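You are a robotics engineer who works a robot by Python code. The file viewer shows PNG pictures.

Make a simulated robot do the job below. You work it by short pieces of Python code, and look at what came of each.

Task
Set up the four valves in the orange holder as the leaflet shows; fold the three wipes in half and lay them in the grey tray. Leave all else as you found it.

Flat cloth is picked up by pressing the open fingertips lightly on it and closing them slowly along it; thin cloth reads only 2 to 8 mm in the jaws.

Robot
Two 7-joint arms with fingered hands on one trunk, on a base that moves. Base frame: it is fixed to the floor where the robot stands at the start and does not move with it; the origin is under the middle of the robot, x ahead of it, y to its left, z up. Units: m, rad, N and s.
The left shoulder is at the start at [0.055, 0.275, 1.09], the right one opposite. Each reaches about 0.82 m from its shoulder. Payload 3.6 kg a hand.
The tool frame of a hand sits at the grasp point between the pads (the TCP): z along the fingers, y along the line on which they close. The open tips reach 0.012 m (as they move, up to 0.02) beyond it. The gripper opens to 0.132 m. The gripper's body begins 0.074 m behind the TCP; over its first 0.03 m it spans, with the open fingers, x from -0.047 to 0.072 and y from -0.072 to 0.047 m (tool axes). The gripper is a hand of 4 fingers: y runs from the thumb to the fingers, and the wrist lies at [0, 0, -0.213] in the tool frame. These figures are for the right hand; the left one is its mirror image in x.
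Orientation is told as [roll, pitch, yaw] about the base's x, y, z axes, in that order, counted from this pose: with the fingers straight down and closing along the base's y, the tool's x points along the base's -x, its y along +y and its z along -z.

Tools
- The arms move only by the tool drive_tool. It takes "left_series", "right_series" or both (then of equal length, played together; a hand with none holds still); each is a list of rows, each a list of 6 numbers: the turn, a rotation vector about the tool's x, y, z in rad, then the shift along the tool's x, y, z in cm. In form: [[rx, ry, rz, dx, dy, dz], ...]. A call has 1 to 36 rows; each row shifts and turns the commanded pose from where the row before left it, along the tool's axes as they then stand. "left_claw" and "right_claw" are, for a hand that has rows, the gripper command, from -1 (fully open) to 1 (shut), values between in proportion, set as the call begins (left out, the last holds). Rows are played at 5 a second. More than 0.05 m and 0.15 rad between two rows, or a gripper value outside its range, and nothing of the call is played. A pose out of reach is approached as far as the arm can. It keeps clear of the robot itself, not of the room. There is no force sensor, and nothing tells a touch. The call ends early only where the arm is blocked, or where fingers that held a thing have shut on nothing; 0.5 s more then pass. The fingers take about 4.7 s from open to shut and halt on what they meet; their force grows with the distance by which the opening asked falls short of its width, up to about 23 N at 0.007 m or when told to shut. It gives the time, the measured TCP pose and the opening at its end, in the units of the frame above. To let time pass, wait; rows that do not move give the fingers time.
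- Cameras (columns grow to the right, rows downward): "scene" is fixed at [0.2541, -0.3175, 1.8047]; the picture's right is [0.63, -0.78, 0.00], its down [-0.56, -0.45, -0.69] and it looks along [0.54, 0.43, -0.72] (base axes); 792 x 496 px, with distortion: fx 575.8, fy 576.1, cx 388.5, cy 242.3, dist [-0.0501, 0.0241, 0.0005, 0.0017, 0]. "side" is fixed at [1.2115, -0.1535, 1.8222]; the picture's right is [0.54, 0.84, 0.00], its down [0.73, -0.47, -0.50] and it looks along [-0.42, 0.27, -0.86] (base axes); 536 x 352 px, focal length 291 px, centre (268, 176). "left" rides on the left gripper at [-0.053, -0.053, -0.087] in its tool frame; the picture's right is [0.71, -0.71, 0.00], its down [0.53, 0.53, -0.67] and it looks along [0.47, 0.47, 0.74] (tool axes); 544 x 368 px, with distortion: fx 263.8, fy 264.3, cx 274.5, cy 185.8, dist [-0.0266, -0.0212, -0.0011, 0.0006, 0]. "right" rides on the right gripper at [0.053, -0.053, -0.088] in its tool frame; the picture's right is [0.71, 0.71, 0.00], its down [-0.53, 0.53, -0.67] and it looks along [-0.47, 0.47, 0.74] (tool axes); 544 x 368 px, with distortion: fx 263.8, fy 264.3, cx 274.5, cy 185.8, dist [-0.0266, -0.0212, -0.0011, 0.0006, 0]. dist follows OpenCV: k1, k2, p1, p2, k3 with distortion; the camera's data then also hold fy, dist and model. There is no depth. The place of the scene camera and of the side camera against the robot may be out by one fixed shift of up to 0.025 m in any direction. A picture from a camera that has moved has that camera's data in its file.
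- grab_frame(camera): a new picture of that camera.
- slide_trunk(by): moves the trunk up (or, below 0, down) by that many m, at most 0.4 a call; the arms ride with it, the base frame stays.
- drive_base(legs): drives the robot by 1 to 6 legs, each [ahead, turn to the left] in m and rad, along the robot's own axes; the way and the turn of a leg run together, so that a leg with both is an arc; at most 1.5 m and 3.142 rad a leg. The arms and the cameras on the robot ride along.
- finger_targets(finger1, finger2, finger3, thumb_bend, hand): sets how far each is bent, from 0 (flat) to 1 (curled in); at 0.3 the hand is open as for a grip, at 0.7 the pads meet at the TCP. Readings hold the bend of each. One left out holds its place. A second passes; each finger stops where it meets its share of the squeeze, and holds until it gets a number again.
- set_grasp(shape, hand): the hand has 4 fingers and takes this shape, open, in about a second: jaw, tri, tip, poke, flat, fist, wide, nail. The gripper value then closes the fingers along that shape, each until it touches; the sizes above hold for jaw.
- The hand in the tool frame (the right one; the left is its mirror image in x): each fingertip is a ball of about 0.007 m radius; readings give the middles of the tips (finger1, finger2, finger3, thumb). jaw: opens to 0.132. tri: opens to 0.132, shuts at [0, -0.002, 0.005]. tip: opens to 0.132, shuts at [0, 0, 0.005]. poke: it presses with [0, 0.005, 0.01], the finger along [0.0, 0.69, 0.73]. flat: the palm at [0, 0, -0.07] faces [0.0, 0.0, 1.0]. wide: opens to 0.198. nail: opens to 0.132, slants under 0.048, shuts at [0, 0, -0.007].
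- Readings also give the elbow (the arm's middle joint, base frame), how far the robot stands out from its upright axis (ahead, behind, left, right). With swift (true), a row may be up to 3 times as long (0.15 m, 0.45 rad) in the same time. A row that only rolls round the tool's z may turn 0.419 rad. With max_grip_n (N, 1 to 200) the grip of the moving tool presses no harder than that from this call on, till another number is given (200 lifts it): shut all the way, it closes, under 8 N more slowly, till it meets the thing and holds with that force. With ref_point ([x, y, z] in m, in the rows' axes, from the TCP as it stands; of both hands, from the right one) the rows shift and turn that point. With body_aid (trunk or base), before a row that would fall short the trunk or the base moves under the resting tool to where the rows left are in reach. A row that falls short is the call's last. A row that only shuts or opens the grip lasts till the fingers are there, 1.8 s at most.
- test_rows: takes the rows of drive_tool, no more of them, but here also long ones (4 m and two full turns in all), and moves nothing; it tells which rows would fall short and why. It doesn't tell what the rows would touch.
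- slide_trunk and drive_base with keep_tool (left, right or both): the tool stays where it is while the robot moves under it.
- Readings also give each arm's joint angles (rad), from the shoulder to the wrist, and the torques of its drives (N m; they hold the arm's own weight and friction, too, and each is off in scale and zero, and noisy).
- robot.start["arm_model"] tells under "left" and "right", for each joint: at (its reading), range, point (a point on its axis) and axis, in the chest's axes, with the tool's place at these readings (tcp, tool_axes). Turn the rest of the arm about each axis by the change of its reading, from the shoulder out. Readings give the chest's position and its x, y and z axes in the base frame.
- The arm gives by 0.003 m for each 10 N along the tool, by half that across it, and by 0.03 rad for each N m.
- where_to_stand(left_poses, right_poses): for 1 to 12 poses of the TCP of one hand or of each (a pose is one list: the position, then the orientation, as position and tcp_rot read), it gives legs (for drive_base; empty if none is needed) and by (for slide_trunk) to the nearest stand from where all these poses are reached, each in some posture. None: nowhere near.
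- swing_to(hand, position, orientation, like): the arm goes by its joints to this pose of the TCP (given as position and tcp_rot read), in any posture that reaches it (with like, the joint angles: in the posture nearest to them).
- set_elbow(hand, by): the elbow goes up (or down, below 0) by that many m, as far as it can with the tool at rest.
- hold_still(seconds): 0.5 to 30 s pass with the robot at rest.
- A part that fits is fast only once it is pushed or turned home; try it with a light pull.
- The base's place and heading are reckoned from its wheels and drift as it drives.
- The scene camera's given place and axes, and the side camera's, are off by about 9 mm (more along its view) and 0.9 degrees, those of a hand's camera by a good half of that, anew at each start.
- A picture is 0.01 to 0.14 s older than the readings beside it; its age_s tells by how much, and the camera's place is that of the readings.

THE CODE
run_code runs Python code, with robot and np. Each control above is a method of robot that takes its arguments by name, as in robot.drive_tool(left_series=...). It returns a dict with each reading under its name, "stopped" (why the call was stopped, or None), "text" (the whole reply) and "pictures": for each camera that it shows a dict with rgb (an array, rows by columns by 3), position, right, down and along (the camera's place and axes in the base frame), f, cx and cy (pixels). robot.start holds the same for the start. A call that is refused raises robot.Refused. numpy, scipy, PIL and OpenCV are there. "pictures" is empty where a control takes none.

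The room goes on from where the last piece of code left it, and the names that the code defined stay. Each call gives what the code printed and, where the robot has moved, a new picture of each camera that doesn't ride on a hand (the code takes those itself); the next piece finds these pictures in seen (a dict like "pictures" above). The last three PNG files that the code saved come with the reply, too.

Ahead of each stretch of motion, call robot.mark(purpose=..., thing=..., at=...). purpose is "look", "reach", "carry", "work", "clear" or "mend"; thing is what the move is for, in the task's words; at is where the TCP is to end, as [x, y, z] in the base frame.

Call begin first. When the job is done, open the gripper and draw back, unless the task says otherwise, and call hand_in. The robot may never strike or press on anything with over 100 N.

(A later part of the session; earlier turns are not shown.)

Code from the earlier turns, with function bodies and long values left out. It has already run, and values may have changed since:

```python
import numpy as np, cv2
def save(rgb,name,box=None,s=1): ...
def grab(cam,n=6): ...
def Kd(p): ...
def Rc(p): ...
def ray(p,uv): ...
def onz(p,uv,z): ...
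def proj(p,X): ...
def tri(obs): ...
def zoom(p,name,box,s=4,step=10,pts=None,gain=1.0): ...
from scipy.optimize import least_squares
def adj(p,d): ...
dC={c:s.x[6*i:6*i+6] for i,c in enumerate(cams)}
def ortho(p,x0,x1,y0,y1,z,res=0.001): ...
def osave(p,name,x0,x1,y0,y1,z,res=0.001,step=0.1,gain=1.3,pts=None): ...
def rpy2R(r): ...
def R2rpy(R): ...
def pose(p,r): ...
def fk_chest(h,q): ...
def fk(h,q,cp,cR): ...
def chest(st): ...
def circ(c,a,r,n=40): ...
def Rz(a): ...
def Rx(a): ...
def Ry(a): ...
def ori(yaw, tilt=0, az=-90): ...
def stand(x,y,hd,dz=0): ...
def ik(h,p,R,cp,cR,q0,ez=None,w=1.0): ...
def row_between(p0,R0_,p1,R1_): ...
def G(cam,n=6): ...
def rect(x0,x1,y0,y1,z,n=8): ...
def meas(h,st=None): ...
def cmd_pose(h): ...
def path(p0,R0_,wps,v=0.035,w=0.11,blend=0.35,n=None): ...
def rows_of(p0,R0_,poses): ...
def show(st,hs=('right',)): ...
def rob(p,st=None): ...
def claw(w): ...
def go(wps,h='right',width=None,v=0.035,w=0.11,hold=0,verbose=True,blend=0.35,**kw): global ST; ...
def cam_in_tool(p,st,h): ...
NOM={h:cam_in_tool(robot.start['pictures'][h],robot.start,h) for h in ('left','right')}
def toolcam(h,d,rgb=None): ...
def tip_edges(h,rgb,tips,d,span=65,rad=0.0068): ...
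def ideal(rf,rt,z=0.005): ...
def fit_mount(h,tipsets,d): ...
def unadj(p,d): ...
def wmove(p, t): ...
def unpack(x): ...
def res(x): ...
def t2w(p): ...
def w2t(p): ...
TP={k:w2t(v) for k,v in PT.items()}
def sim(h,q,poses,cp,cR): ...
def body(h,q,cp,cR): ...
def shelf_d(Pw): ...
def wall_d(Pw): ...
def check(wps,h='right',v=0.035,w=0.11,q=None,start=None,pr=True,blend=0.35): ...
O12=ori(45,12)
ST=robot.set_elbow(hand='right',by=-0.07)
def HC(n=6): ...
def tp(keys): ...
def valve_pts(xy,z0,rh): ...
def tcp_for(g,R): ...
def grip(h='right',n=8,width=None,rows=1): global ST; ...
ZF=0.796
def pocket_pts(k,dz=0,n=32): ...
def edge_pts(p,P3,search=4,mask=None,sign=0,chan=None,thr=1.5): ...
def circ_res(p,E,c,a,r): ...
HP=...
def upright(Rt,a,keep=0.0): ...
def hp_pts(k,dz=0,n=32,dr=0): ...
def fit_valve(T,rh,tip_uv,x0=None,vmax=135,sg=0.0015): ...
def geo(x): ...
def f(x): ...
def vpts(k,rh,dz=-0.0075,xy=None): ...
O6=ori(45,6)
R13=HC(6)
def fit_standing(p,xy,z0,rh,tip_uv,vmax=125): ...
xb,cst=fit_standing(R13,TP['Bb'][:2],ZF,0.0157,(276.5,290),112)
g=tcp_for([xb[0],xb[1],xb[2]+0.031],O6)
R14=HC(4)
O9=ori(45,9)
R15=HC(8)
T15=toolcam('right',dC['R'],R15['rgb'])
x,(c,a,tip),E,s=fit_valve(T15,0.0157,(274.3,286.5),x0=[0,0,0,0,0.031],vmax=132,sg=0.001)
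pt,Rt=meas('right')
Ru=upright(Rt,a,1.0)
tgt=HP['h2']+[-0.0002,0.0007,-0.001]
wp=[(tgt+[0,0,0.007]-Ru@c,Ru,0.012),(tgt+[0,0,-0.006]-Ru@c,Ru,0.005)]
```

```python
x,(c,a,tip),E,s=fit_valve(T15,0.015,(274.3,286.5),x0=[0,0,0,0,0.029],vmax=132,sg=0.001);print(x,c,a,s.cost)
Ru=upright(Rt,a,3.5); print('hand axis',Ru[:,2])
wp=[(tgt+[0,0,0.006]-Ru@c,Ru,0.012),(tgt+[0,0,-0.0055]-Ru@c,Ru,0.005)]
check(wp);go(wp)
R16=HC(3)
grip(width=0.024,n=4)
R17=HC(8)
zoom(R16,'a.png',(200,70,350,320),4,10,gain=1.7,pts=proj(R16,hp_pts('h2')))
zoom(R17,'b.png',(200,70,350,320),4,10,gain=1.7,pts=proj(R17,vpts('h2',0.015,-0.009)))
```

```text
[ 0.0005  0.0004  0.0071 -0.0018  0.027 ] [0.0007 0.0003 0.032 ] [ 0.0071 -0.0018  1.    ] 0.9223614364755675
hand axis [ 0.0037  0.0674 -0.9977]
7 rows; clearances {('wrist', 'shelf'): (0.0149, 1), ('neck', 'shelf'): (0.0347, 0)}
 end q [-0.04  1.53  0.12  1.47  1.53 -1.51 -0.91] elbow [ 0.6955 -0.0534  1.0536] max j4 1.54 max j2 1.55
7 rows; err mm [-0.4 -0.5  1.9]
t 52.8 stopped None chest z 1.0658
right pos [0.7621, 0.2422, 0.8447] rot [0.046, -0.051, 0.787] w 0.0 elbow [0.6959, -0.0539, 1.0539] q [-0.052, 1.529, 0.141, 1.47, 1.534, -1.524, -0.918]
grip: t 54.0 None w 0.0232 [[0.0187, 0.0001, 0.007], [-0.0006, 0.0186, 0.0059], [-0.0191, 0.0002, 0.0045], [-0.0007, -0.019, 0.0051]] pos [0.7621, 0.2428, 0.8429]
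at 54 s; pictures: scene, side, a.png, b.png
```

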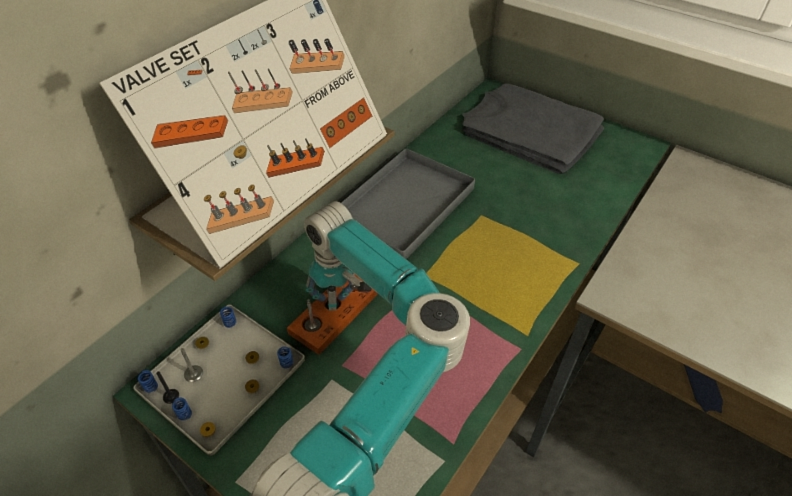

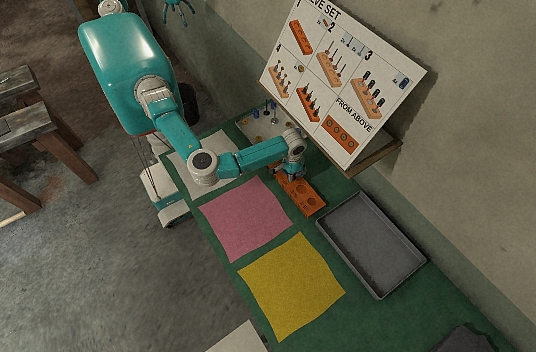

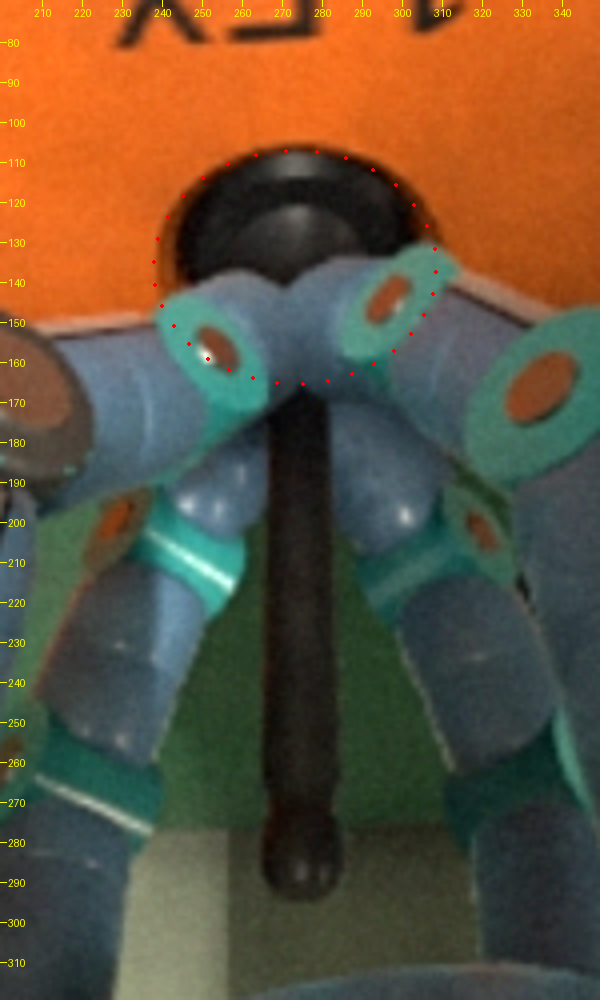

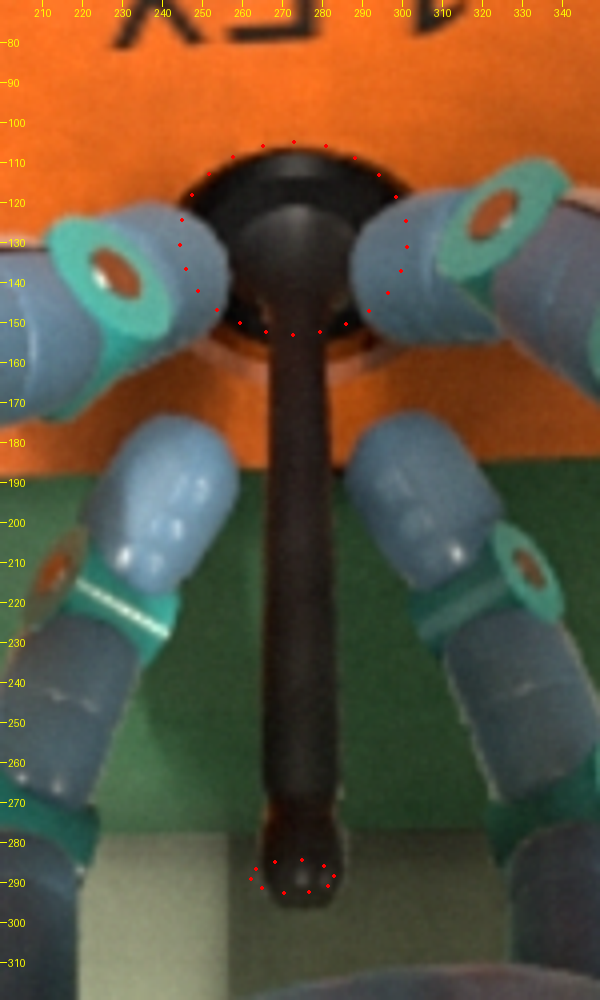

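```python
def sync(p,h='right'):
    """update the held reading from a fresh (raw) hand picture's camera data"""
    Rt=Rc(p)@NOM[h][1].T; U,_,Vt=np.linalg.svd(Rt); Rt=U@Vt
    ST[h+'_position']=list(np.array(p['position'])-Rt@NOM[h][0]); ST[h+'_tcp_rot']=list(R2rpy(Rt))
def HC(n=6,h='right'):
    p=grab(h,n); sync(p,h); return adj(p,dC[h[0].upper()])
old=meas('right');_=HC(1);print(meas('right')[0]-old[0],R2rpy(meas('right')[1])-R2rpy(old[1]))
def backout(k):
    pt,Rt=meas('right'); return [(pt+[0.0,-0.012,0.002],Rt,0.008),([pt[0]-0.006,0.183,0.872],O9,0.025)]
g=tcp_for([*(TP['Sb'][:2]+[-0.0007,-0.0015]),ZF+0.0015+0.031],O6)
w1=backout('h2'); w2=[([0.575,0.185,0.87],O9),([0.50,0.255,0.846],O6,0.03),([g[0],0.305,0.838],O6,0.025),(g,O6,0.015)]
q,e=check(w1);check(w2,q=q,start=e)
robot.mark(purpose='clear',thing='black valve',at=[0.756,0.183,0.872]);go(w1,width=0.04)
robot.mark(purpose='reach',thing='silver valve',at=[float(v) for v in g]);go(w2)
R18=HC(6)
zoom(R18,'a.png',(170,40,380,320),4,10,gain=1.7,pts=proj(R18,valve_pts(TP['Sb'][:2]+[-0.0007,-0.0015],ZF+0.0015,0.019)))
```

```text
[-0.0001  0.0001 -0.0002] [ 0.0006 -0.0009 -0.0007]
6 rows; clearances {('wrist', 'shelf'): (0.0273, 0)}
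 end q [-0.51  1.4   0.69  1.7   1.51 -1.56 -0.91] elbow [ 0.6912 -0.1295  1.0424] max j4 1.7 max j2 1.53
17 rows; clearances {('wrist', 'shelf'): (0.0162, 8), ('fore', 'shelf'): (0.0279, 10)}
 end q [ 0.77  1.18 -0.57  1.89  1.3  -1.68 -0.06] elbow [0.6425 0.0979 0.9987] max j4 2.27 max j2 1.69
6 rows; err mm [-0.   0.1  0.4]
t 55.6 stopped None chest z 1.0657
right pos [0.756, 0.1831, 0.8724] rot [0.108, -0.109, 0.78] w 0.0396 elbow [0.691, -0.1291, 1.0409] q [-0.506, 1.398, 0.7, 1.696, 1.504, -1.578, -0.913]
17 rows; err mm [ 0.  -0.  -0.5]
t 59.4 stopped None chest z 1.0697
right pos [0.4724, 0.3496, 0.833] rot [0.075, -0.072, 0.782] w 0.0396 elbow [0.642, 0.0971, 0.999] q [0.752, 1.171, -0.557, 1.892, 1.293, -1.677, -0.059]
at 59 s; pictures: scene, side, a.png
```

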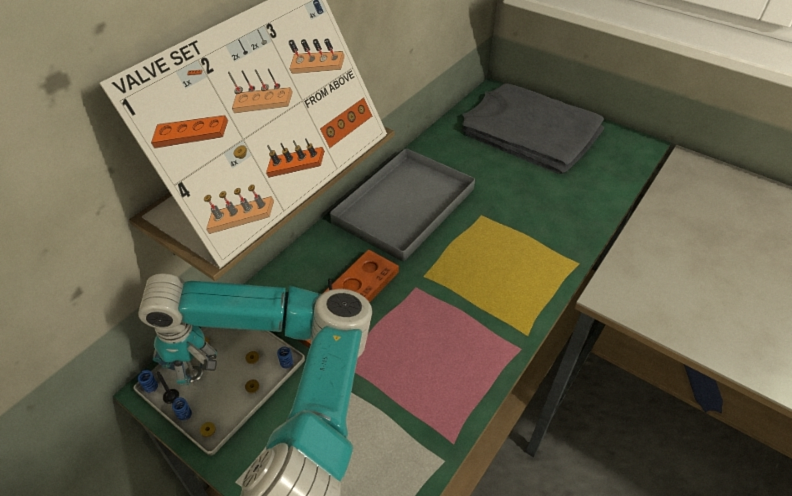

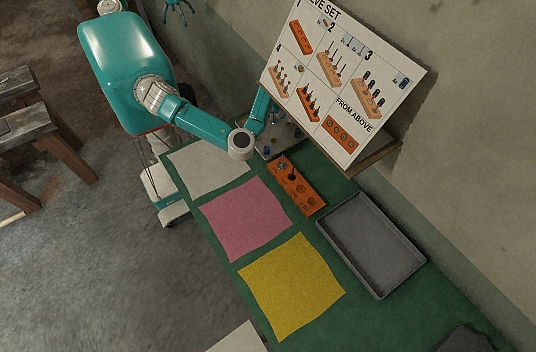

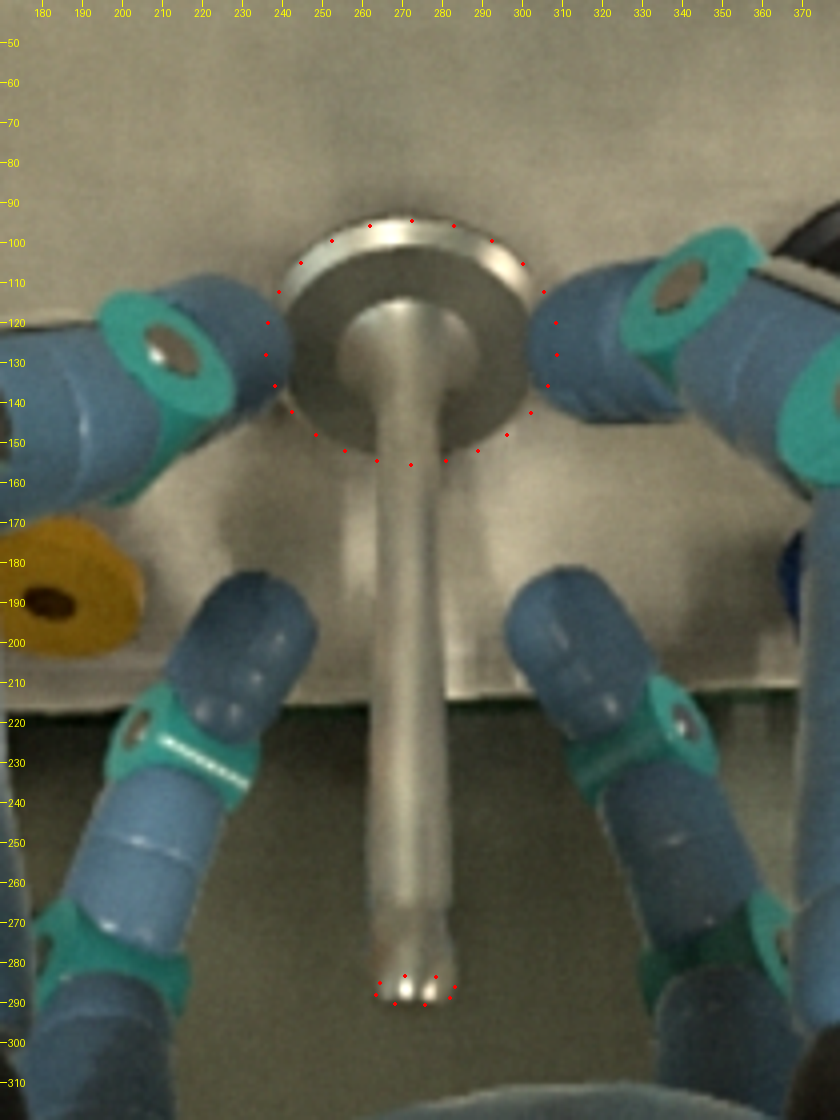

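```python
grip(n=4)
robot.mark(purpose='carry',thing='silver valve',at=[0.827,0.246,0.846])
pt,Rt=meas('right')
wp=[(pt+[0,-0.002,0.017],O6,0.012),([0.50,0.265,0.852],O6,0.03),([0.56,0.185,0.874],O9),([0.81,0.18,0.877],O9),([HP['h3'][0],HP['h3'][1]-0.012,0.875],O9,0.025)]
check(wp);go(wp)
R19=HC(8);T19=toolcam('right',dC['R'],R19['rgb'])
zoom(R19,'a.png',(110,40,440,310),3.8,10,gain=1.5,pts=proj(R19,np.vstack([hp_pts('h4'),hp_pts('h2'),hp_pts('h3'),vpts('h2',0.019,-0.0075)[24:]])))
```

```text
grip: t 61.4 None w 0.0 [[0.0073, 0.0003, 0.007], [0.0001, 0.0112, 0.0055], [-0.0072, -0.0001, 0.0053], [0.0, -0.0066, 0.0058]] pos [0.4724, 0.3493, 0.8331]
20 rows; clearances {('wrist', 'shelf'): (0.0088, 6), ('fore', 'shelf'): (0.0199, 4), ('neck', 'shelf'): (0.0367, 19)}
 end q [-0.07  1.56  0.2   1.23  1.6  -1.48 -1.16] elbow [ 0.6959 -0.0564  1.069 ] max j4 2.28 max j2 1.71
20 rows; err mm [0.4 0.3 0.8]
t 66.2 stopped None chest z 1.066
right pos [0.8274, 0.2346, 0.8758] rot [0.108, -0.108, 0.78] w 0.0 elbow [0.6959, -0.055, 1.0579] q [-0.051, 1.529, 0.25, 1.232, 1.543, -1.541, -1.157]
at 66 s; pictures: scene, side, a.png
```

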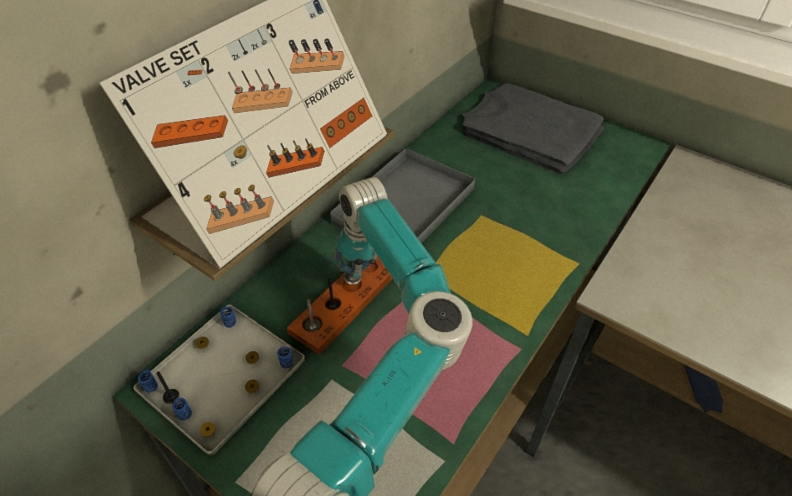

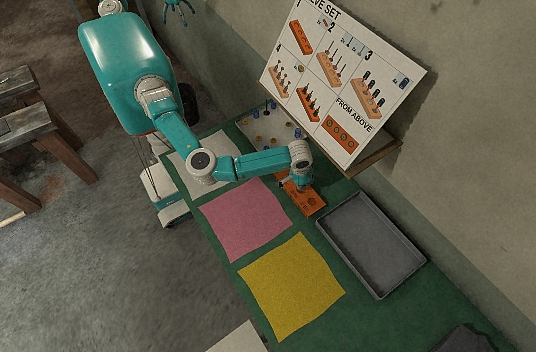

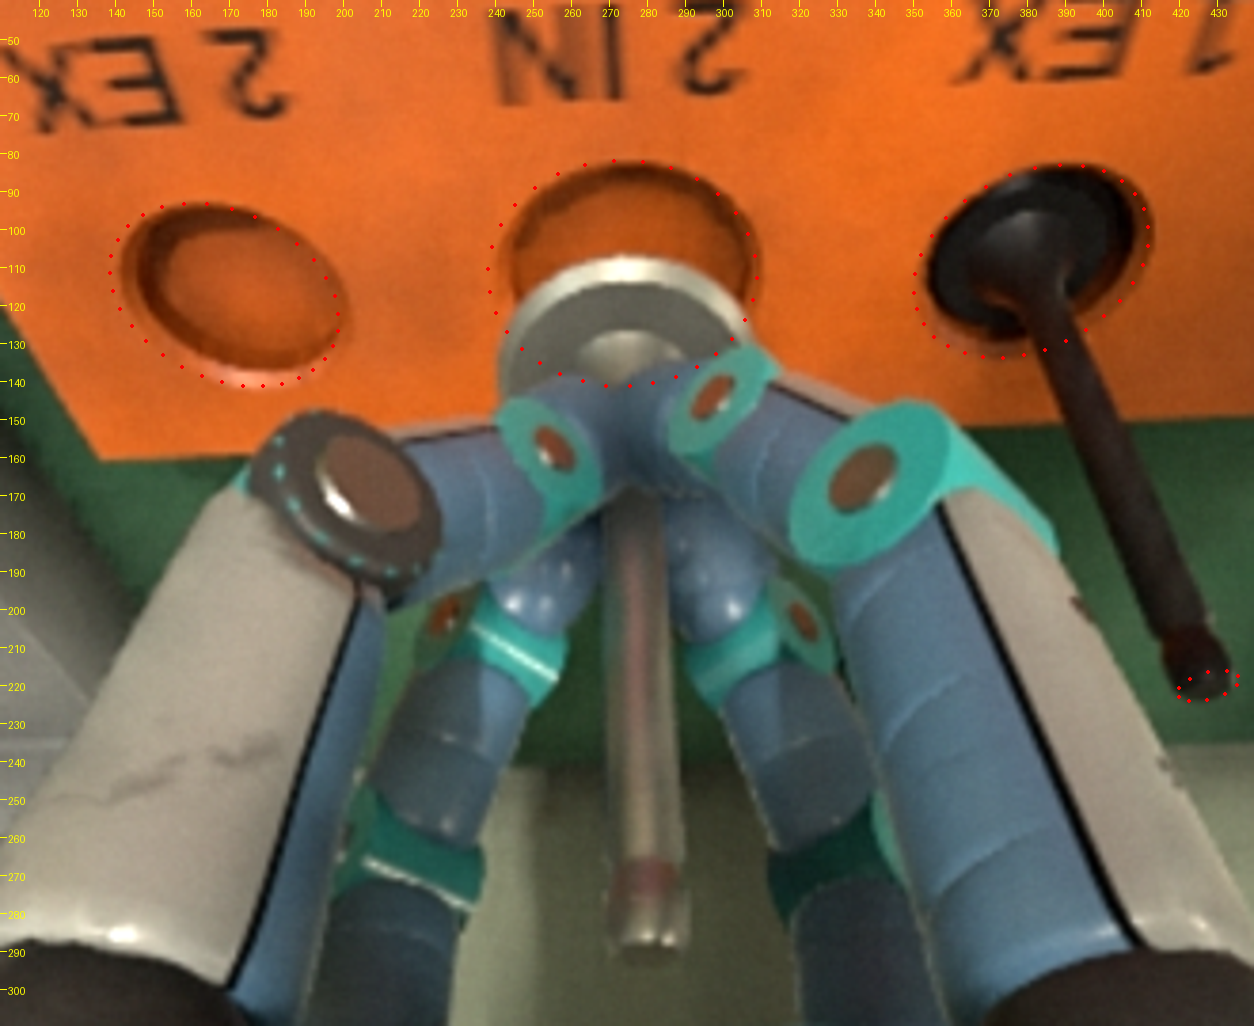

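```python
x,(c,a,tip),E,s=fit_valve(T19,0.0187,(280,288),x0=[0,0,0,0,0.029],vmax=130,sg=0.001);print(x,c,a,s.cost)
pt,Rt=meas('right');print('head',pt+Rt@c,'axis',Rt@a)
assert s.cost<8
Ru=upright(Rt,a,3.5); print('hand axis',Ru[:,2])
HP['h3']=HP['h3']+[-0.0012,0.001,-0.001];HP['h4']=HP['h4']+[-0.0016,0.001,-0.001];HP['h2']=HP['h2']+[-0.0006,0.0007,-0.001]
tgt=HP['h3']
wp=[(tgt+[0,0,0.006]-Ru@c,Ru,0.012),(tgt+[0,0,-0.0045]-Ru@c,Ru,0.005)]
check(wp);go(wp)
R20=HC(3)
grip(width=0.024,n=4)
R21=HC(8)
zoom(R20,'a.png',(200,70,350,320),4,10,gain=1.7,pts=proj(R20,hp_pts('h3')))
zoom(R21,'b.png',(200,70,350,320),4,10,gain=1.7,pts=proj(R21,vpts('h3',0.0187,-0.007)))
```

```text
[ 0.0008  0.0011 -0.0705  0.0547  0.0236] [-0.0009  0.0024  0.0285] [-0.0702  0.0545  0.996 ] 1.6086750886810195
head [0.8262 0.2413 0.8479] axis [ 0.0119  0.239  -0.9709]
hand axis [-0.0081 -0.0273 -0.9996]
7 rows; clearances {('wrist', 'shelf'): (0.0067, 1), ('fore', 'shelf'): (0.0292, 3), ('neck', 'shelf'): (0.0324, 1)}
 end q [ 0.34  1.45 -0.13  1.05  1.41 -1.67 -1.2 ] elbow [ 0.6874 -0.0005  1.0387] max j4 1.22 max j2 1.53
7 rows; err mm [-0.2 -1.7  2.3]
t 67.8 stopped None chest z 1.0661
right pos [0.8269, 0.2441, 0.8427] rot [-0.012, 0.023, 0.787] w 0.0 elbow [0.6879, -0.003, 1.04] q [0.325, 1.461, -0.106, 1.061, 1.415, -1.669, -1.194]
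grip: t 69.0 None w 0.0248 [[0.0199, -0.0004, 0.0054], [-0.0008, 0.0188, 0.0058], [-0.0188, 0.0002, 0.0043], [0.0, -0.0192, 0.0045]] pos [0.8266, 0.2459, 0.8404]
at 69 s; pictures: scene, side, a.png, b.png
```

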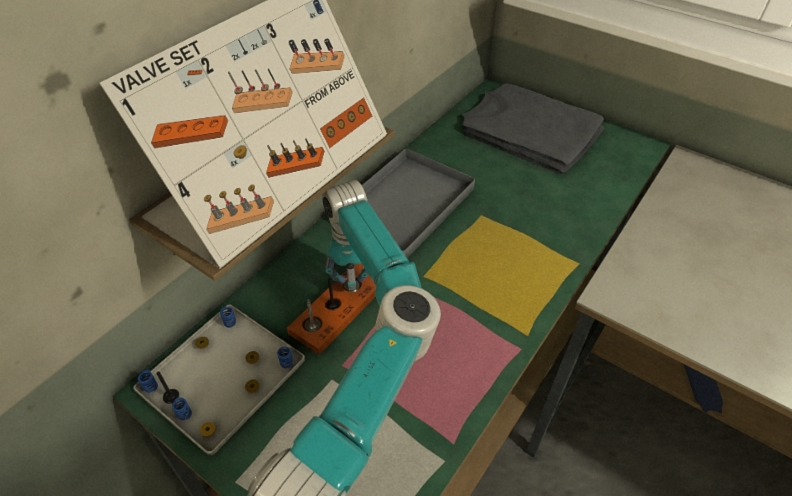

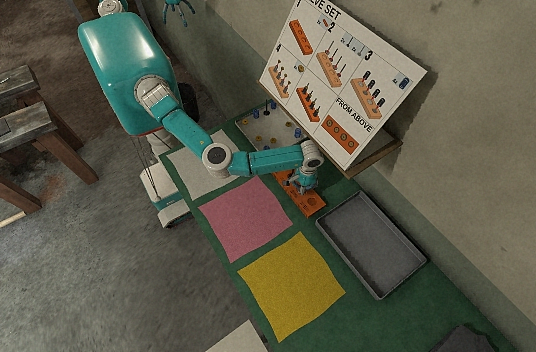

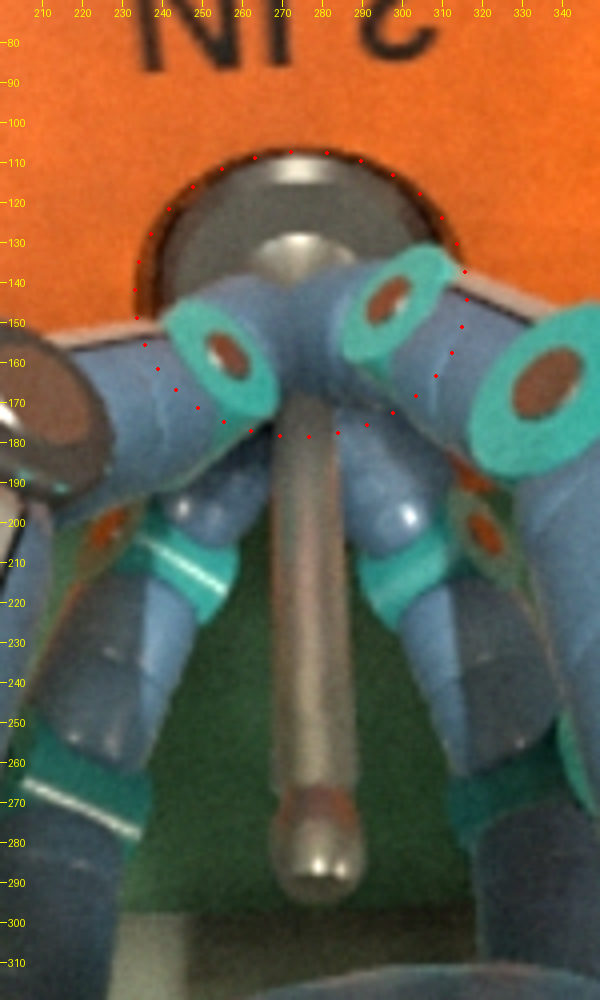

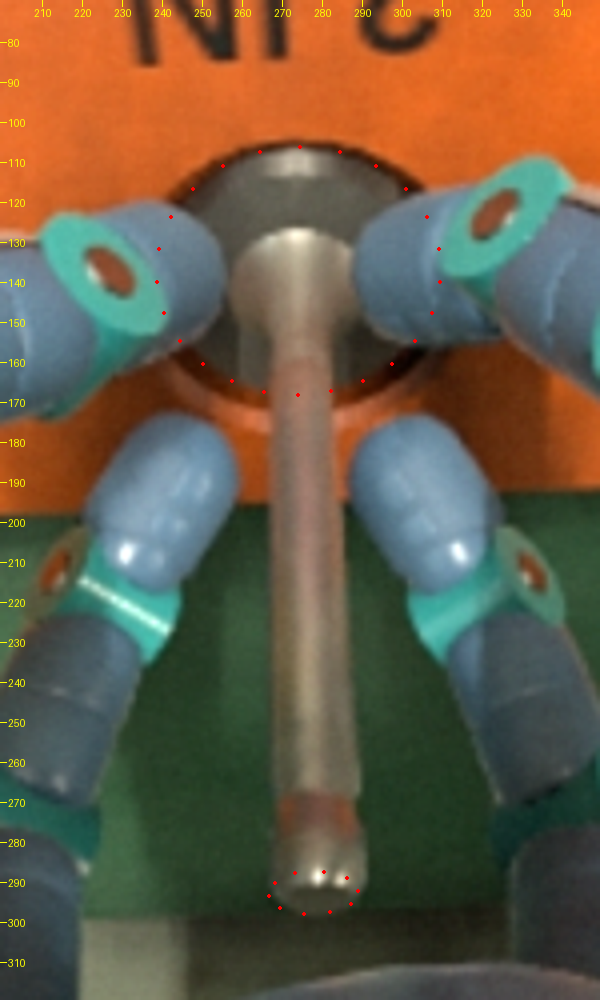

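```python
def check(wps,h='right',v=0.035,w=0.11,q=None,start=None,pr=True,blend=0.35,need=0.010):
    p,R=start or meas(h); poses=path(p,R,wps,v,w,blend); cp,cR=chest(ST)
    qs=sim(h,ST[h+'_joint angles'] if q is None else q,poses,cp,cR); best={}
    for i,qq in enumerate(qs):
        for k,(P_,r_) in body(h,qq,cp,cR).items():
            Pw=t2w(P_)
            for nm,dd in (('shelf',shelf_d(Pw).min()-r_),('wall',wall_d(Pw).min()-r_)):
                if dd<best.get((k,nm),(9,))[0]: best[(k,nm)]=(round(float(dd),4),i)
    if pr:
        print(len(poses),'rows; clearances',{k:v for k,v in best.items() if v[0]<0.03},'| end elbow',fk(h,qs[-1],cp,cR)[2][3],'max j4',round(max(x[3] for x in qs),2),'max j2',round(max(x[1] for x in qs),2),'min j6',round(min(x[5] for x in qs),2))
    assert min(v[0] for v in best.values())>need,'too close'
    return qs[-1],poses[-1]
gb=TP['Ba'][:2]+[-0.0003,-0.0015]
g=tcp_for([*gb,ZF+0.0012+0.037],O6)
w1=backout('h3'); w2=[([0.575,0.185,0.87],O9),([0.49,0.26,0.848],O6,0.03),([0.462,g[1]-0.004,0.842],O6,0.025),([0.44,g[1],g[2]],O6,0.015),(g,O6,0.015)]
q,e=check(w1);check(w2,q=q,start=e)
robot.mark(purpose='clear',thing='silver valve',at=[0.82,0.183,0.872]);go(w1,width=0.036)
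robot.mark(purpose='reach',thing='black valve',at=[float(v) for v in g]);go(w2)
R22=HC(6)
zoom(R22,'a.png',(170,0,380,320),3.6,10,gain=1.7,pts=proj(R22,valve_pts(gb,ZF+0.0012,0.015)))
```

```text
6 rows; clearances {('wrist', 'shelf'): (0.0221, 2)} | end elbow [ 0.6943 -0.1094  1.0567] max j4 1.4 max j2 1.55 min j6 -1.66
21 rows; clearances {('wrist', 'shelf'): (0.0149, 11), ('fore', 'shelf'): (-0.0213, 14), ('fore2', 'shelf'): (0.0176, 17)} | end elbow [0.5221 0.1335 1.2427] max j4 2.26 max j2 2.74 min j6 -1.54
Traceback (most recent call last):
  File "code43", line 17, in <module>
    q,e=check(w1);check(w2,q=q,start=e)
                  ~~~~~^^^^^^^^^^^^^^^^
  File "code43", line 12, in check
    assert min(v[0] for v in best.values())>need,'too close'
           ^^^^^^^^^^^^^^^^^^^^^^^^^^^^^^^^^^^^^
AssertionError: too close
at 69 s; pictures: none, as the robot has not moved
```

```python
robot.mark(purpose='clear',thing='silver valve',at=[0.82,0.183,0.872]);go(w1,width=0.036)
cp,cR=chest(ST);pt,Rt=meas('right')
for ez in (ST['right_elbow'][2],1.03,1.015,1.0):
    q=ik('right',pt,Rt,cp,cR,np.array(ST['right_joint angles']),ez=ez)[0]
    print(ez,end=' ');check(w2,q=q,need=-1)
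```

```text
6 rows; err mm [0.5 0.  0.5]
t 70.5 stopped None chest z 1.0647
right pos [0.8213, 0.183, 0.8725] rot [0.106, -0.108, 0.782] w 0.0363 elbow [0.694, -0.108, 1.051] q [-0.422, 1.461, 0.611, 1.403, 1.534, -1.553, -1.14]
1.051 21 rows; clearances {('wrist', 'shelf'): (0.0149, 11), ('fore', 'shelf'): (0.0247, 12)} | end elbow [0.6194 0.1274 0.9877] max j4 2.27 max j2 1.73 min j6 -1.75
1.03 21 rows; clearances {('wrist', 'shelf'): (0.0149, 11), ('fore', 'shelf'): (0.0279, 12)} | end elbow [0.6141 0.1271 0.9735] max j4 2.28 max j2 1.52 min j6 -1.8
1.015 21 rows; clearances {('wrist', 'shelf'): (0.0149, 11)} | end elbow [0.6077 0.1269 0.959 ] max j4 2.28 max j2 1.38 min j6 -1.86
1.0 21 rows; clearances {('wrist', 'shelf'): (0.0149, 11)} | end elbow [0.5983 0.1268 0.9416] max j4 2.29 max j2 1.3 min j6 -1.92
at 71 s; pictures: scene, side
```

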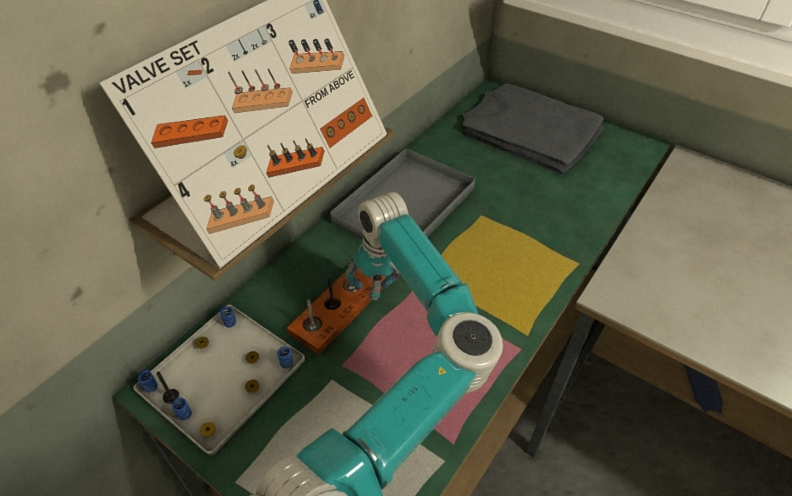

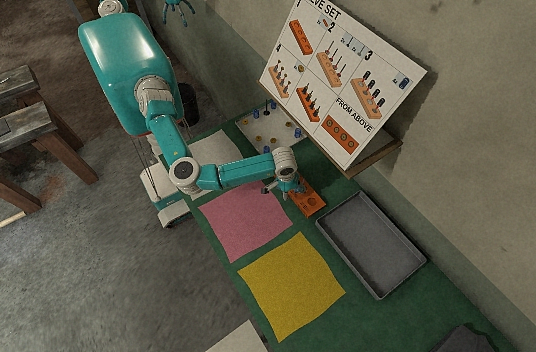

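```python
robot.mark(purpose='reach',thing='black valve',at=[float(v) for v in g])
ST=robot.set_elbow(hand='right',by=-0.025);print(ST['right_elbow'])
check(w2);go(w2)
R22=HC(6)
zoom(R22,'a.png',(170,0,380,320),3.6,10,gain=1.7,pts=proj(R22,valve_pts(gb,ZF+0.0012,0.015)))
```

```text
[0.6931, -0.1051, 1.031]
21 rows; clearances {('wrist', 'shelf'): (0.0149, 11), ('fore', 'shelf'): (0.0278, 12)} | end elbow [0.6141 0.1267 0.9744] max j4 2.28 max j2 1.53 min j6 -1.8
21 rows; err mm [1.2 2.6 1. ]
t 75.9 stopped None chest z 1.0662
right pos [0.4154, 0.3464, 0.8402] rot [0.079, -0.078, 0.778] w 0.0363 elbow [0.6189, 0.1269, 0.9899] q [0.853, 1.073, -0.625, 1.962, 1.272, -1.747, 0.11]
at 76 s; pictures: scene, side, a.png
```

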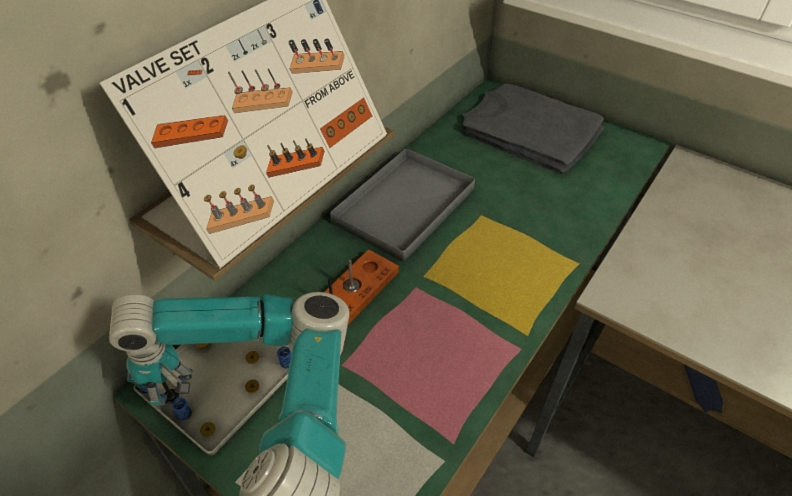

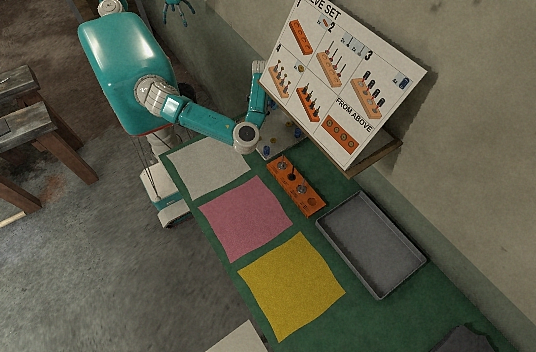

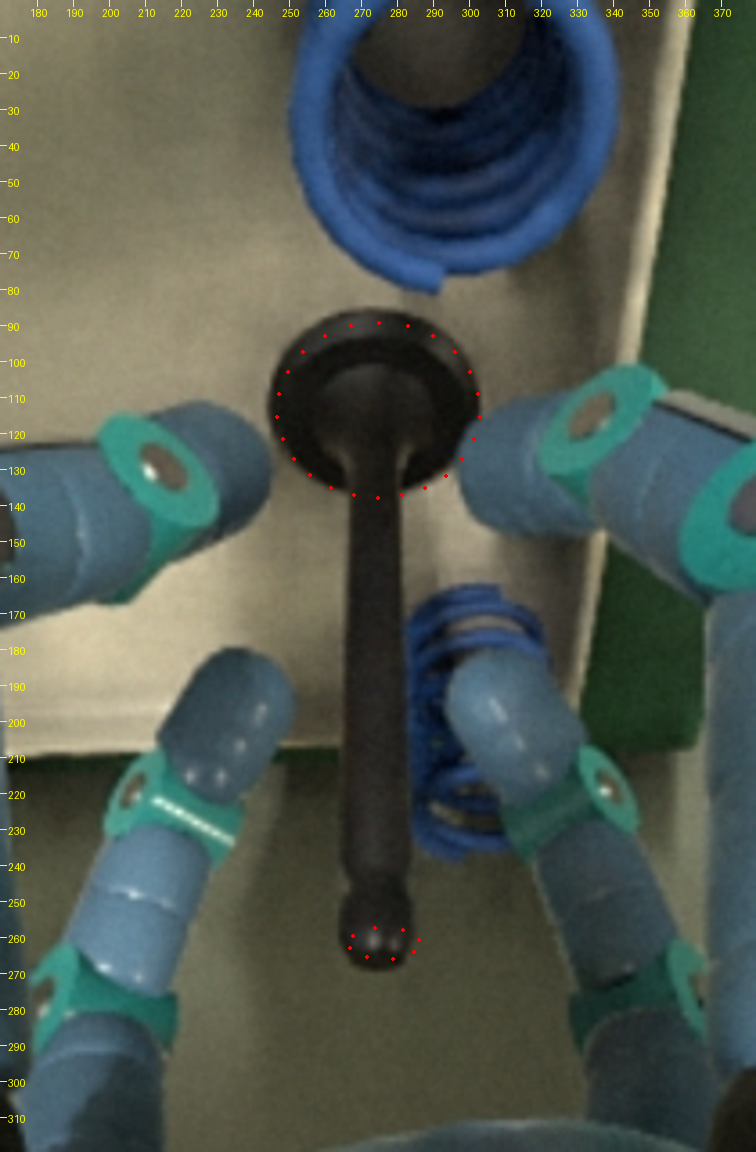

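```python
xb,cst=fit_standing(R22,gb,ZF+0.0012,0.0152,(274,265),112);print(xb,cst)
g=tcp_for([xb[0],xb[1],xb[2]+0.034],O6); print(g-meas('right')[0])
assert np.linalg.norm(g-meas('right')[0])<0.008
go([(g,O6,0.002)],width=0.0,hold=4,max_grip_n=4)
_=HC(1)
robot.mark(purpose='carry',thing='black valve',at=[0.891,0.249,0.846])
pt,Rt=meas('right')
wp=[(pt+[0.003,0,0.012],O6,0.012),([0.46,0.335,0.853],O6,0.025),([0.495,0.262,0.853],O12,0.03),([0.565,0.185,0.874],O12),([0.875,0.182,0.877],O9,0.04),([HP['h4'][0],HP['h4'][1]-0.014,0.875],O9,0.025)]
check(wp);go(wp)
R23=HC(8);T23=toolcam('right',dC['R'],R23['rgb'])
zoom(R23,'a.png',(110,40,440,310),3.8,10,gain=1.5,pts=proj(R23,np.vstack([hp_pts('h4'),hp_pts('h3'),vpts('h3',0.019,-0.007)[24:]])))
```

```text
[0.4149 0.3417 0.7995] 0.1993035100488625
[-0.0004 -0.0054 -0.0016]
9 rows; err mm [-0.3  0.7  1.2]
t 79.3 stopped None chest z 1.0662
right pos [0.4146, 0.3419, 0.8397] rot [0.081, -0.072, 0.779] w 0.0021 elbow [0.621, 0.124, 0.989] q [0.841, 1.08, -0.616, 1.977, 1.281, -1.745, 0.117]
22 rows; clearances {('wrist', 'shelf'): (0.0129, 21), ('fore', 'shelf'): (0.0222, 5)} | end elbow [ 0.6893 -0.0036  1.0567] max j4 2.31 max j2 1.68 min j6 -1.75
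22 rows; err mm [0.3 0.8 1.3]
t 84.3 stopped None chest z 1.0661
right pos [0.8907, 0.2366, 0.8763] rot [0.105, -0.108, 0.782] w 0.0016 elbow [0.686, 0.0008, 1.116] q [0.74, 1.717, -1.004, 0.824, 2.044, -1.321, -1.501]
at 84 s; pictures: scene, side, a.png
```

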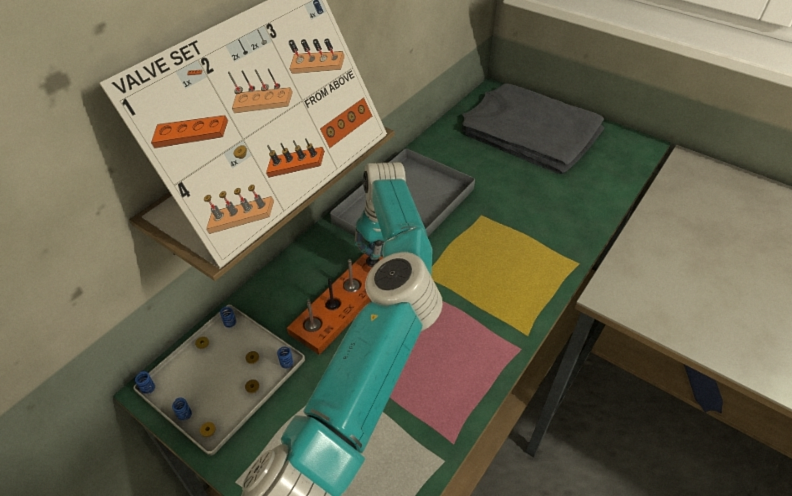

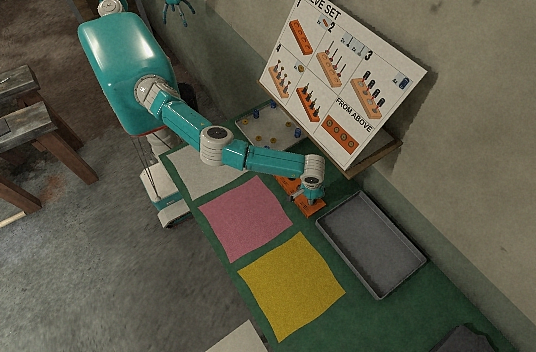

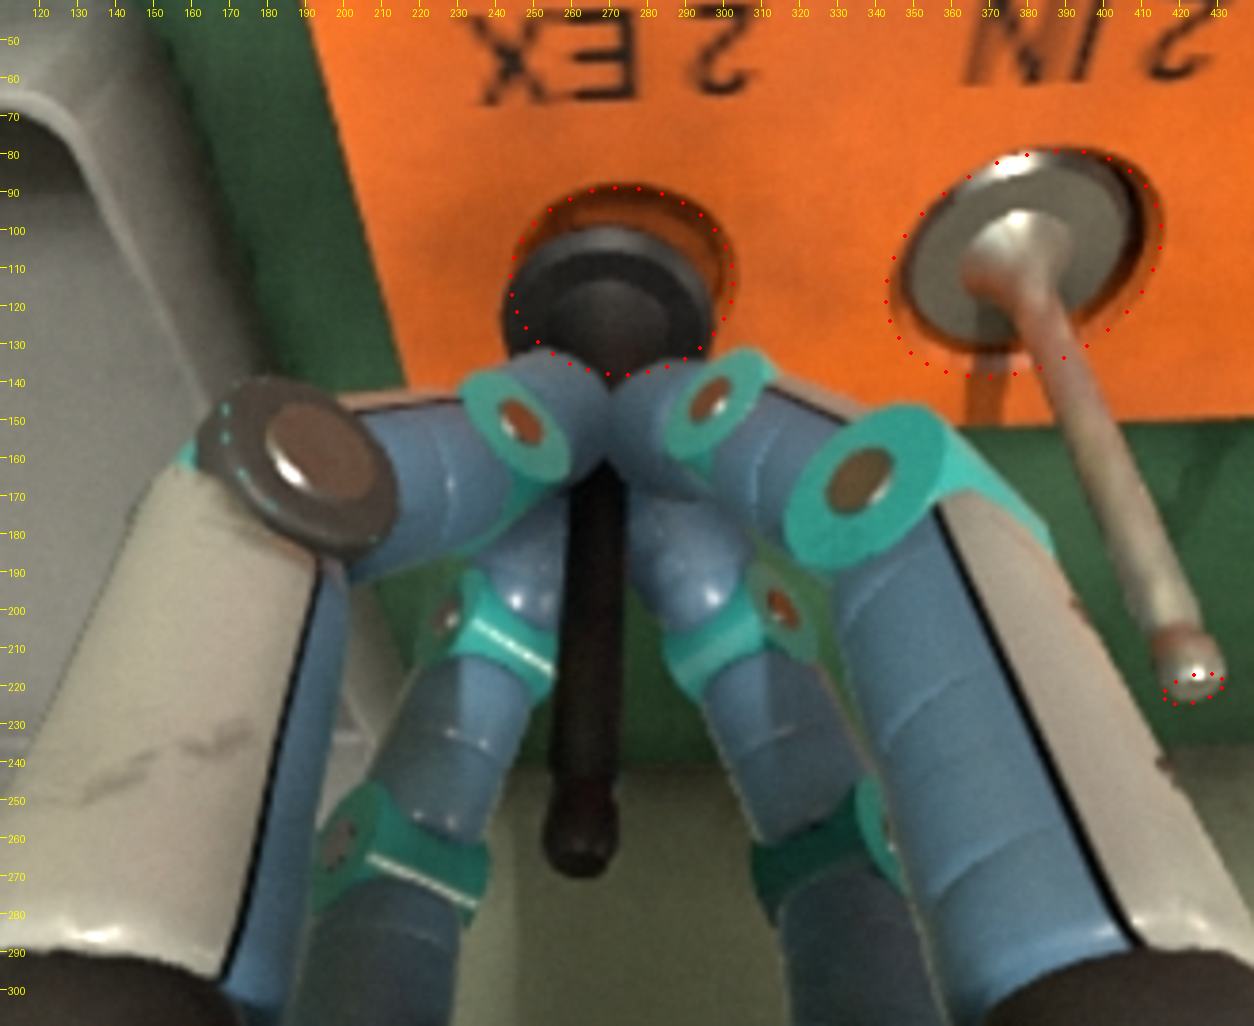

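```python
x,(c,a,tip),E,s=fit_valve(T23,0.015,(262,266),x0=[0,-0.001,0,0,0.033],vmax=128,sg=0.001);print(x,c,a,s.cost)
pt,Rt=meas('right');print('head',pt+Rt@c,'axis',Rt@a)
assert s.cost<8
Ru=upright(Rt,a,5); print('hand axis',Ru[:,2])
HP['h4']=HP['h4']+[-0.0004,-0.0006,0]
tgt=HP['h4']
wp=[(tgt+[0,0,0.005]-Ru@c,Ru,0.012),(tgt+[0,0,-0.004]-Ru@c,Ru,0.005)]
check(wp);go(wp)
R24=HC(3)
grip(width=0.024,n=4)
R25=HC(8)
zoom(R24,'a.png',(200,70,350,320),4,10,gain=1.7,pts=proj(R24,hp_pts('h4')))
zoom(R25,'b.png',(200,70,350,320),4,10,gain=1.7,pts=proj(R25,vpts('h4',0.015,-0.007)))
```

```text
[-0.0003 -0.0033 -0.0517  0.0625  0.0296] [-0.0019 -0.0015  0.0345] [-0.0516  0.0623  0.9967] 8.603837592072392
head [0.8928 0.242  0.8421] axis [-0.0055  0.229  -0.9734]
Traceback (most recent call last):
  File "code47", line 4, in <module>
    assert s.cost<8
           ^^^^^^^^
AssertionError
at 84 s; pictures: none, as the robot has not moved
```

```python
print(ST['right_fingertips'])
x,(c,a,tip),E,s=fit_valve(T23,0.015,(262,266),x0=x,vmax=128,sg=0.003);print(x,c,a,s.cost)
print('head',pt+Rt@c,'axis',Rt@a)
zoom(T23,'a.png',(210,70,330,310),4.5,10,gain=1.8,pts=np.vstack([proj(T23,np.vstack([circ(c,a,0.015,32),circ(tip,a,0.0032,12),[[x[0],x[1],0.005]]]))]))
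```

```text
[[0.007, 0.0004, 0.0057], [-0.0001, 0.0069, 0.0047], [-0.0091, -0.0003, 0.0066], [0.0002, -0.0094, 0.0059]]
[ 0.0024 -0.0057 -0.1084  0.1131  0.024 ] [-0.0002 -0.003   0.0287] [-0.1071  0.1117  0.988 ] 6.429535649686799
head [0.8927 0.2389 0.8475] axis [-0.0014  0.301  -0.9536]
at 84 s; pictures: a.png
```

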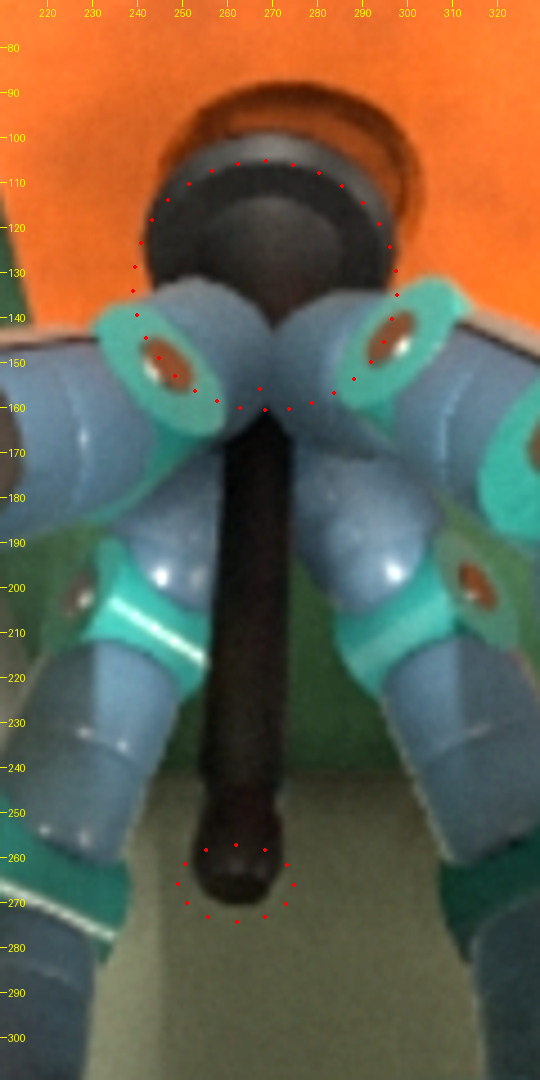

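```python
E=np.array([(241.5,122),(243,114),(248,106),(257,100.5),(269,98.8),(281,101),(290,107),(296,116),(297.5,125)])
def f(x):
    c,a,tip=geo(x); return np.r_[circ_res(T23,E,c,a,0.015)/0.0004,(proj(T23,tip)-(262,266))/0.7,(x[:2]-[-0.001,-0.0012])/0.001]
s=least_squares(f,[0,0,0,0,0.033]);x=s.x;c,a,tip=geo(x);print(x,s.cost,'head',pt+Rt@c,'axis',Rt@a)
assert s.cost<8
Ru=upright(Rt,a,5); print('hand axis',Ru[:,2])
HP['h4']=HP['h4']+[-0.0004,-0.0006,0]
tgt=HP['h4']
wp=[(tgt+[0,0,0.005]-Ru@c,Ru,0.012),(tgt+[0,0,-0.004]-Ru@c,Ru,0.005)]
check(wp);go(wp)
R24=HC(3)
grip(width=0.024,n=4)
R25=HC(8)
zoom(R24,'a.png',(200,70,350,320),4,10,gain=1.7,pts=proj(R24,hp_pts('h4')))
zoom(R25,'b.png',(200,70,350,320),4,10,gain=1.7,pts=proj(R25,vpts('h4',0.015,-0.007)))
```

```text
[-0.0014 -0.0022  0.0412 -0.0144  0.0344] 1.4805568526340904 head [0.8924 0.2406 0.8369] axis [-0.0164  0.1109 -0.9937]
hand axis [ 0.0059  0.1253 -0.9921]
6 rows; clearances {('wrist', 'shelf'): (0.009, 1)} | end elbow [0.6843 0.0156 1.0985] max j4 0.82 max j2 1.71 min j6 -1.33
Traceback (most recent call last):
  File "code49", line 11, in <module>
    check(wp);go(wp)
    ~~~~~^^^^
  File "code43", line 12, in check
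    assert min(v[0] for v in best.values())>need,'too close'
           ^^^^^^^^^^^^^^^^^^^^^^^^^^^^^^^^^^^^^
AssertionError: too close
at 84 s; pictures: none, as the robot has not moved
```

```python
Ru=ori(45,9.5)
wp=[(tgt+[0,0,0.006]-Ru@c,Ru,0.010),(tgt+[0,0,-0.0035]-Ru@c,Ru,0.005)]
print(Ru@a)
check(wp);go(wp)
R24=HC(3)
grip(width=0.024,n=4)
R25=HC(8)
zoom(R24,'a.png',(200,70,350,320),4,10,gain=1.7,pts=proj(R24,hp_pts('h4')))
zoom(R25,'b.png',(200,70,350,320),4,10,gain=1.7,pts=proj(R25,vpts('h4',0.015,-0.007)))
```

```text
[-0.0189  0.1262 -0.9918]
6 rows; clearances {('wrist', 'shelf'): (0.0106, 0)} | end elbow [0.686  0.0064 1.1029] max j4 0.82 max j2 1.71 min j6 -1.32
6 rows; err mm [-0.3  0.1  0. ]
t 85.7 stopped None chest z 1.0661
right pos [0.8878, 0.2447, 0.852] rot [0.112, -0.117, 0.782] w 0.0014 elbow [0.6859, 0.0049, 1.1051] q [0.707, 1.681, -1.004, 0.824, 2.053, -1.264, -1.496]
grip: t 86.9 None w 0.0235 [[0.019, 0.0, 0.0047], [-0.0001, 0.0181, 0.0047], [-0.0183, 0.0003, 0.0049], [-0.0005, -0.0192, 0.006]] pos [0.8879, 0.2448, 0.8528]
at 87 s; pictures: scene, side, a.png, b.png
```

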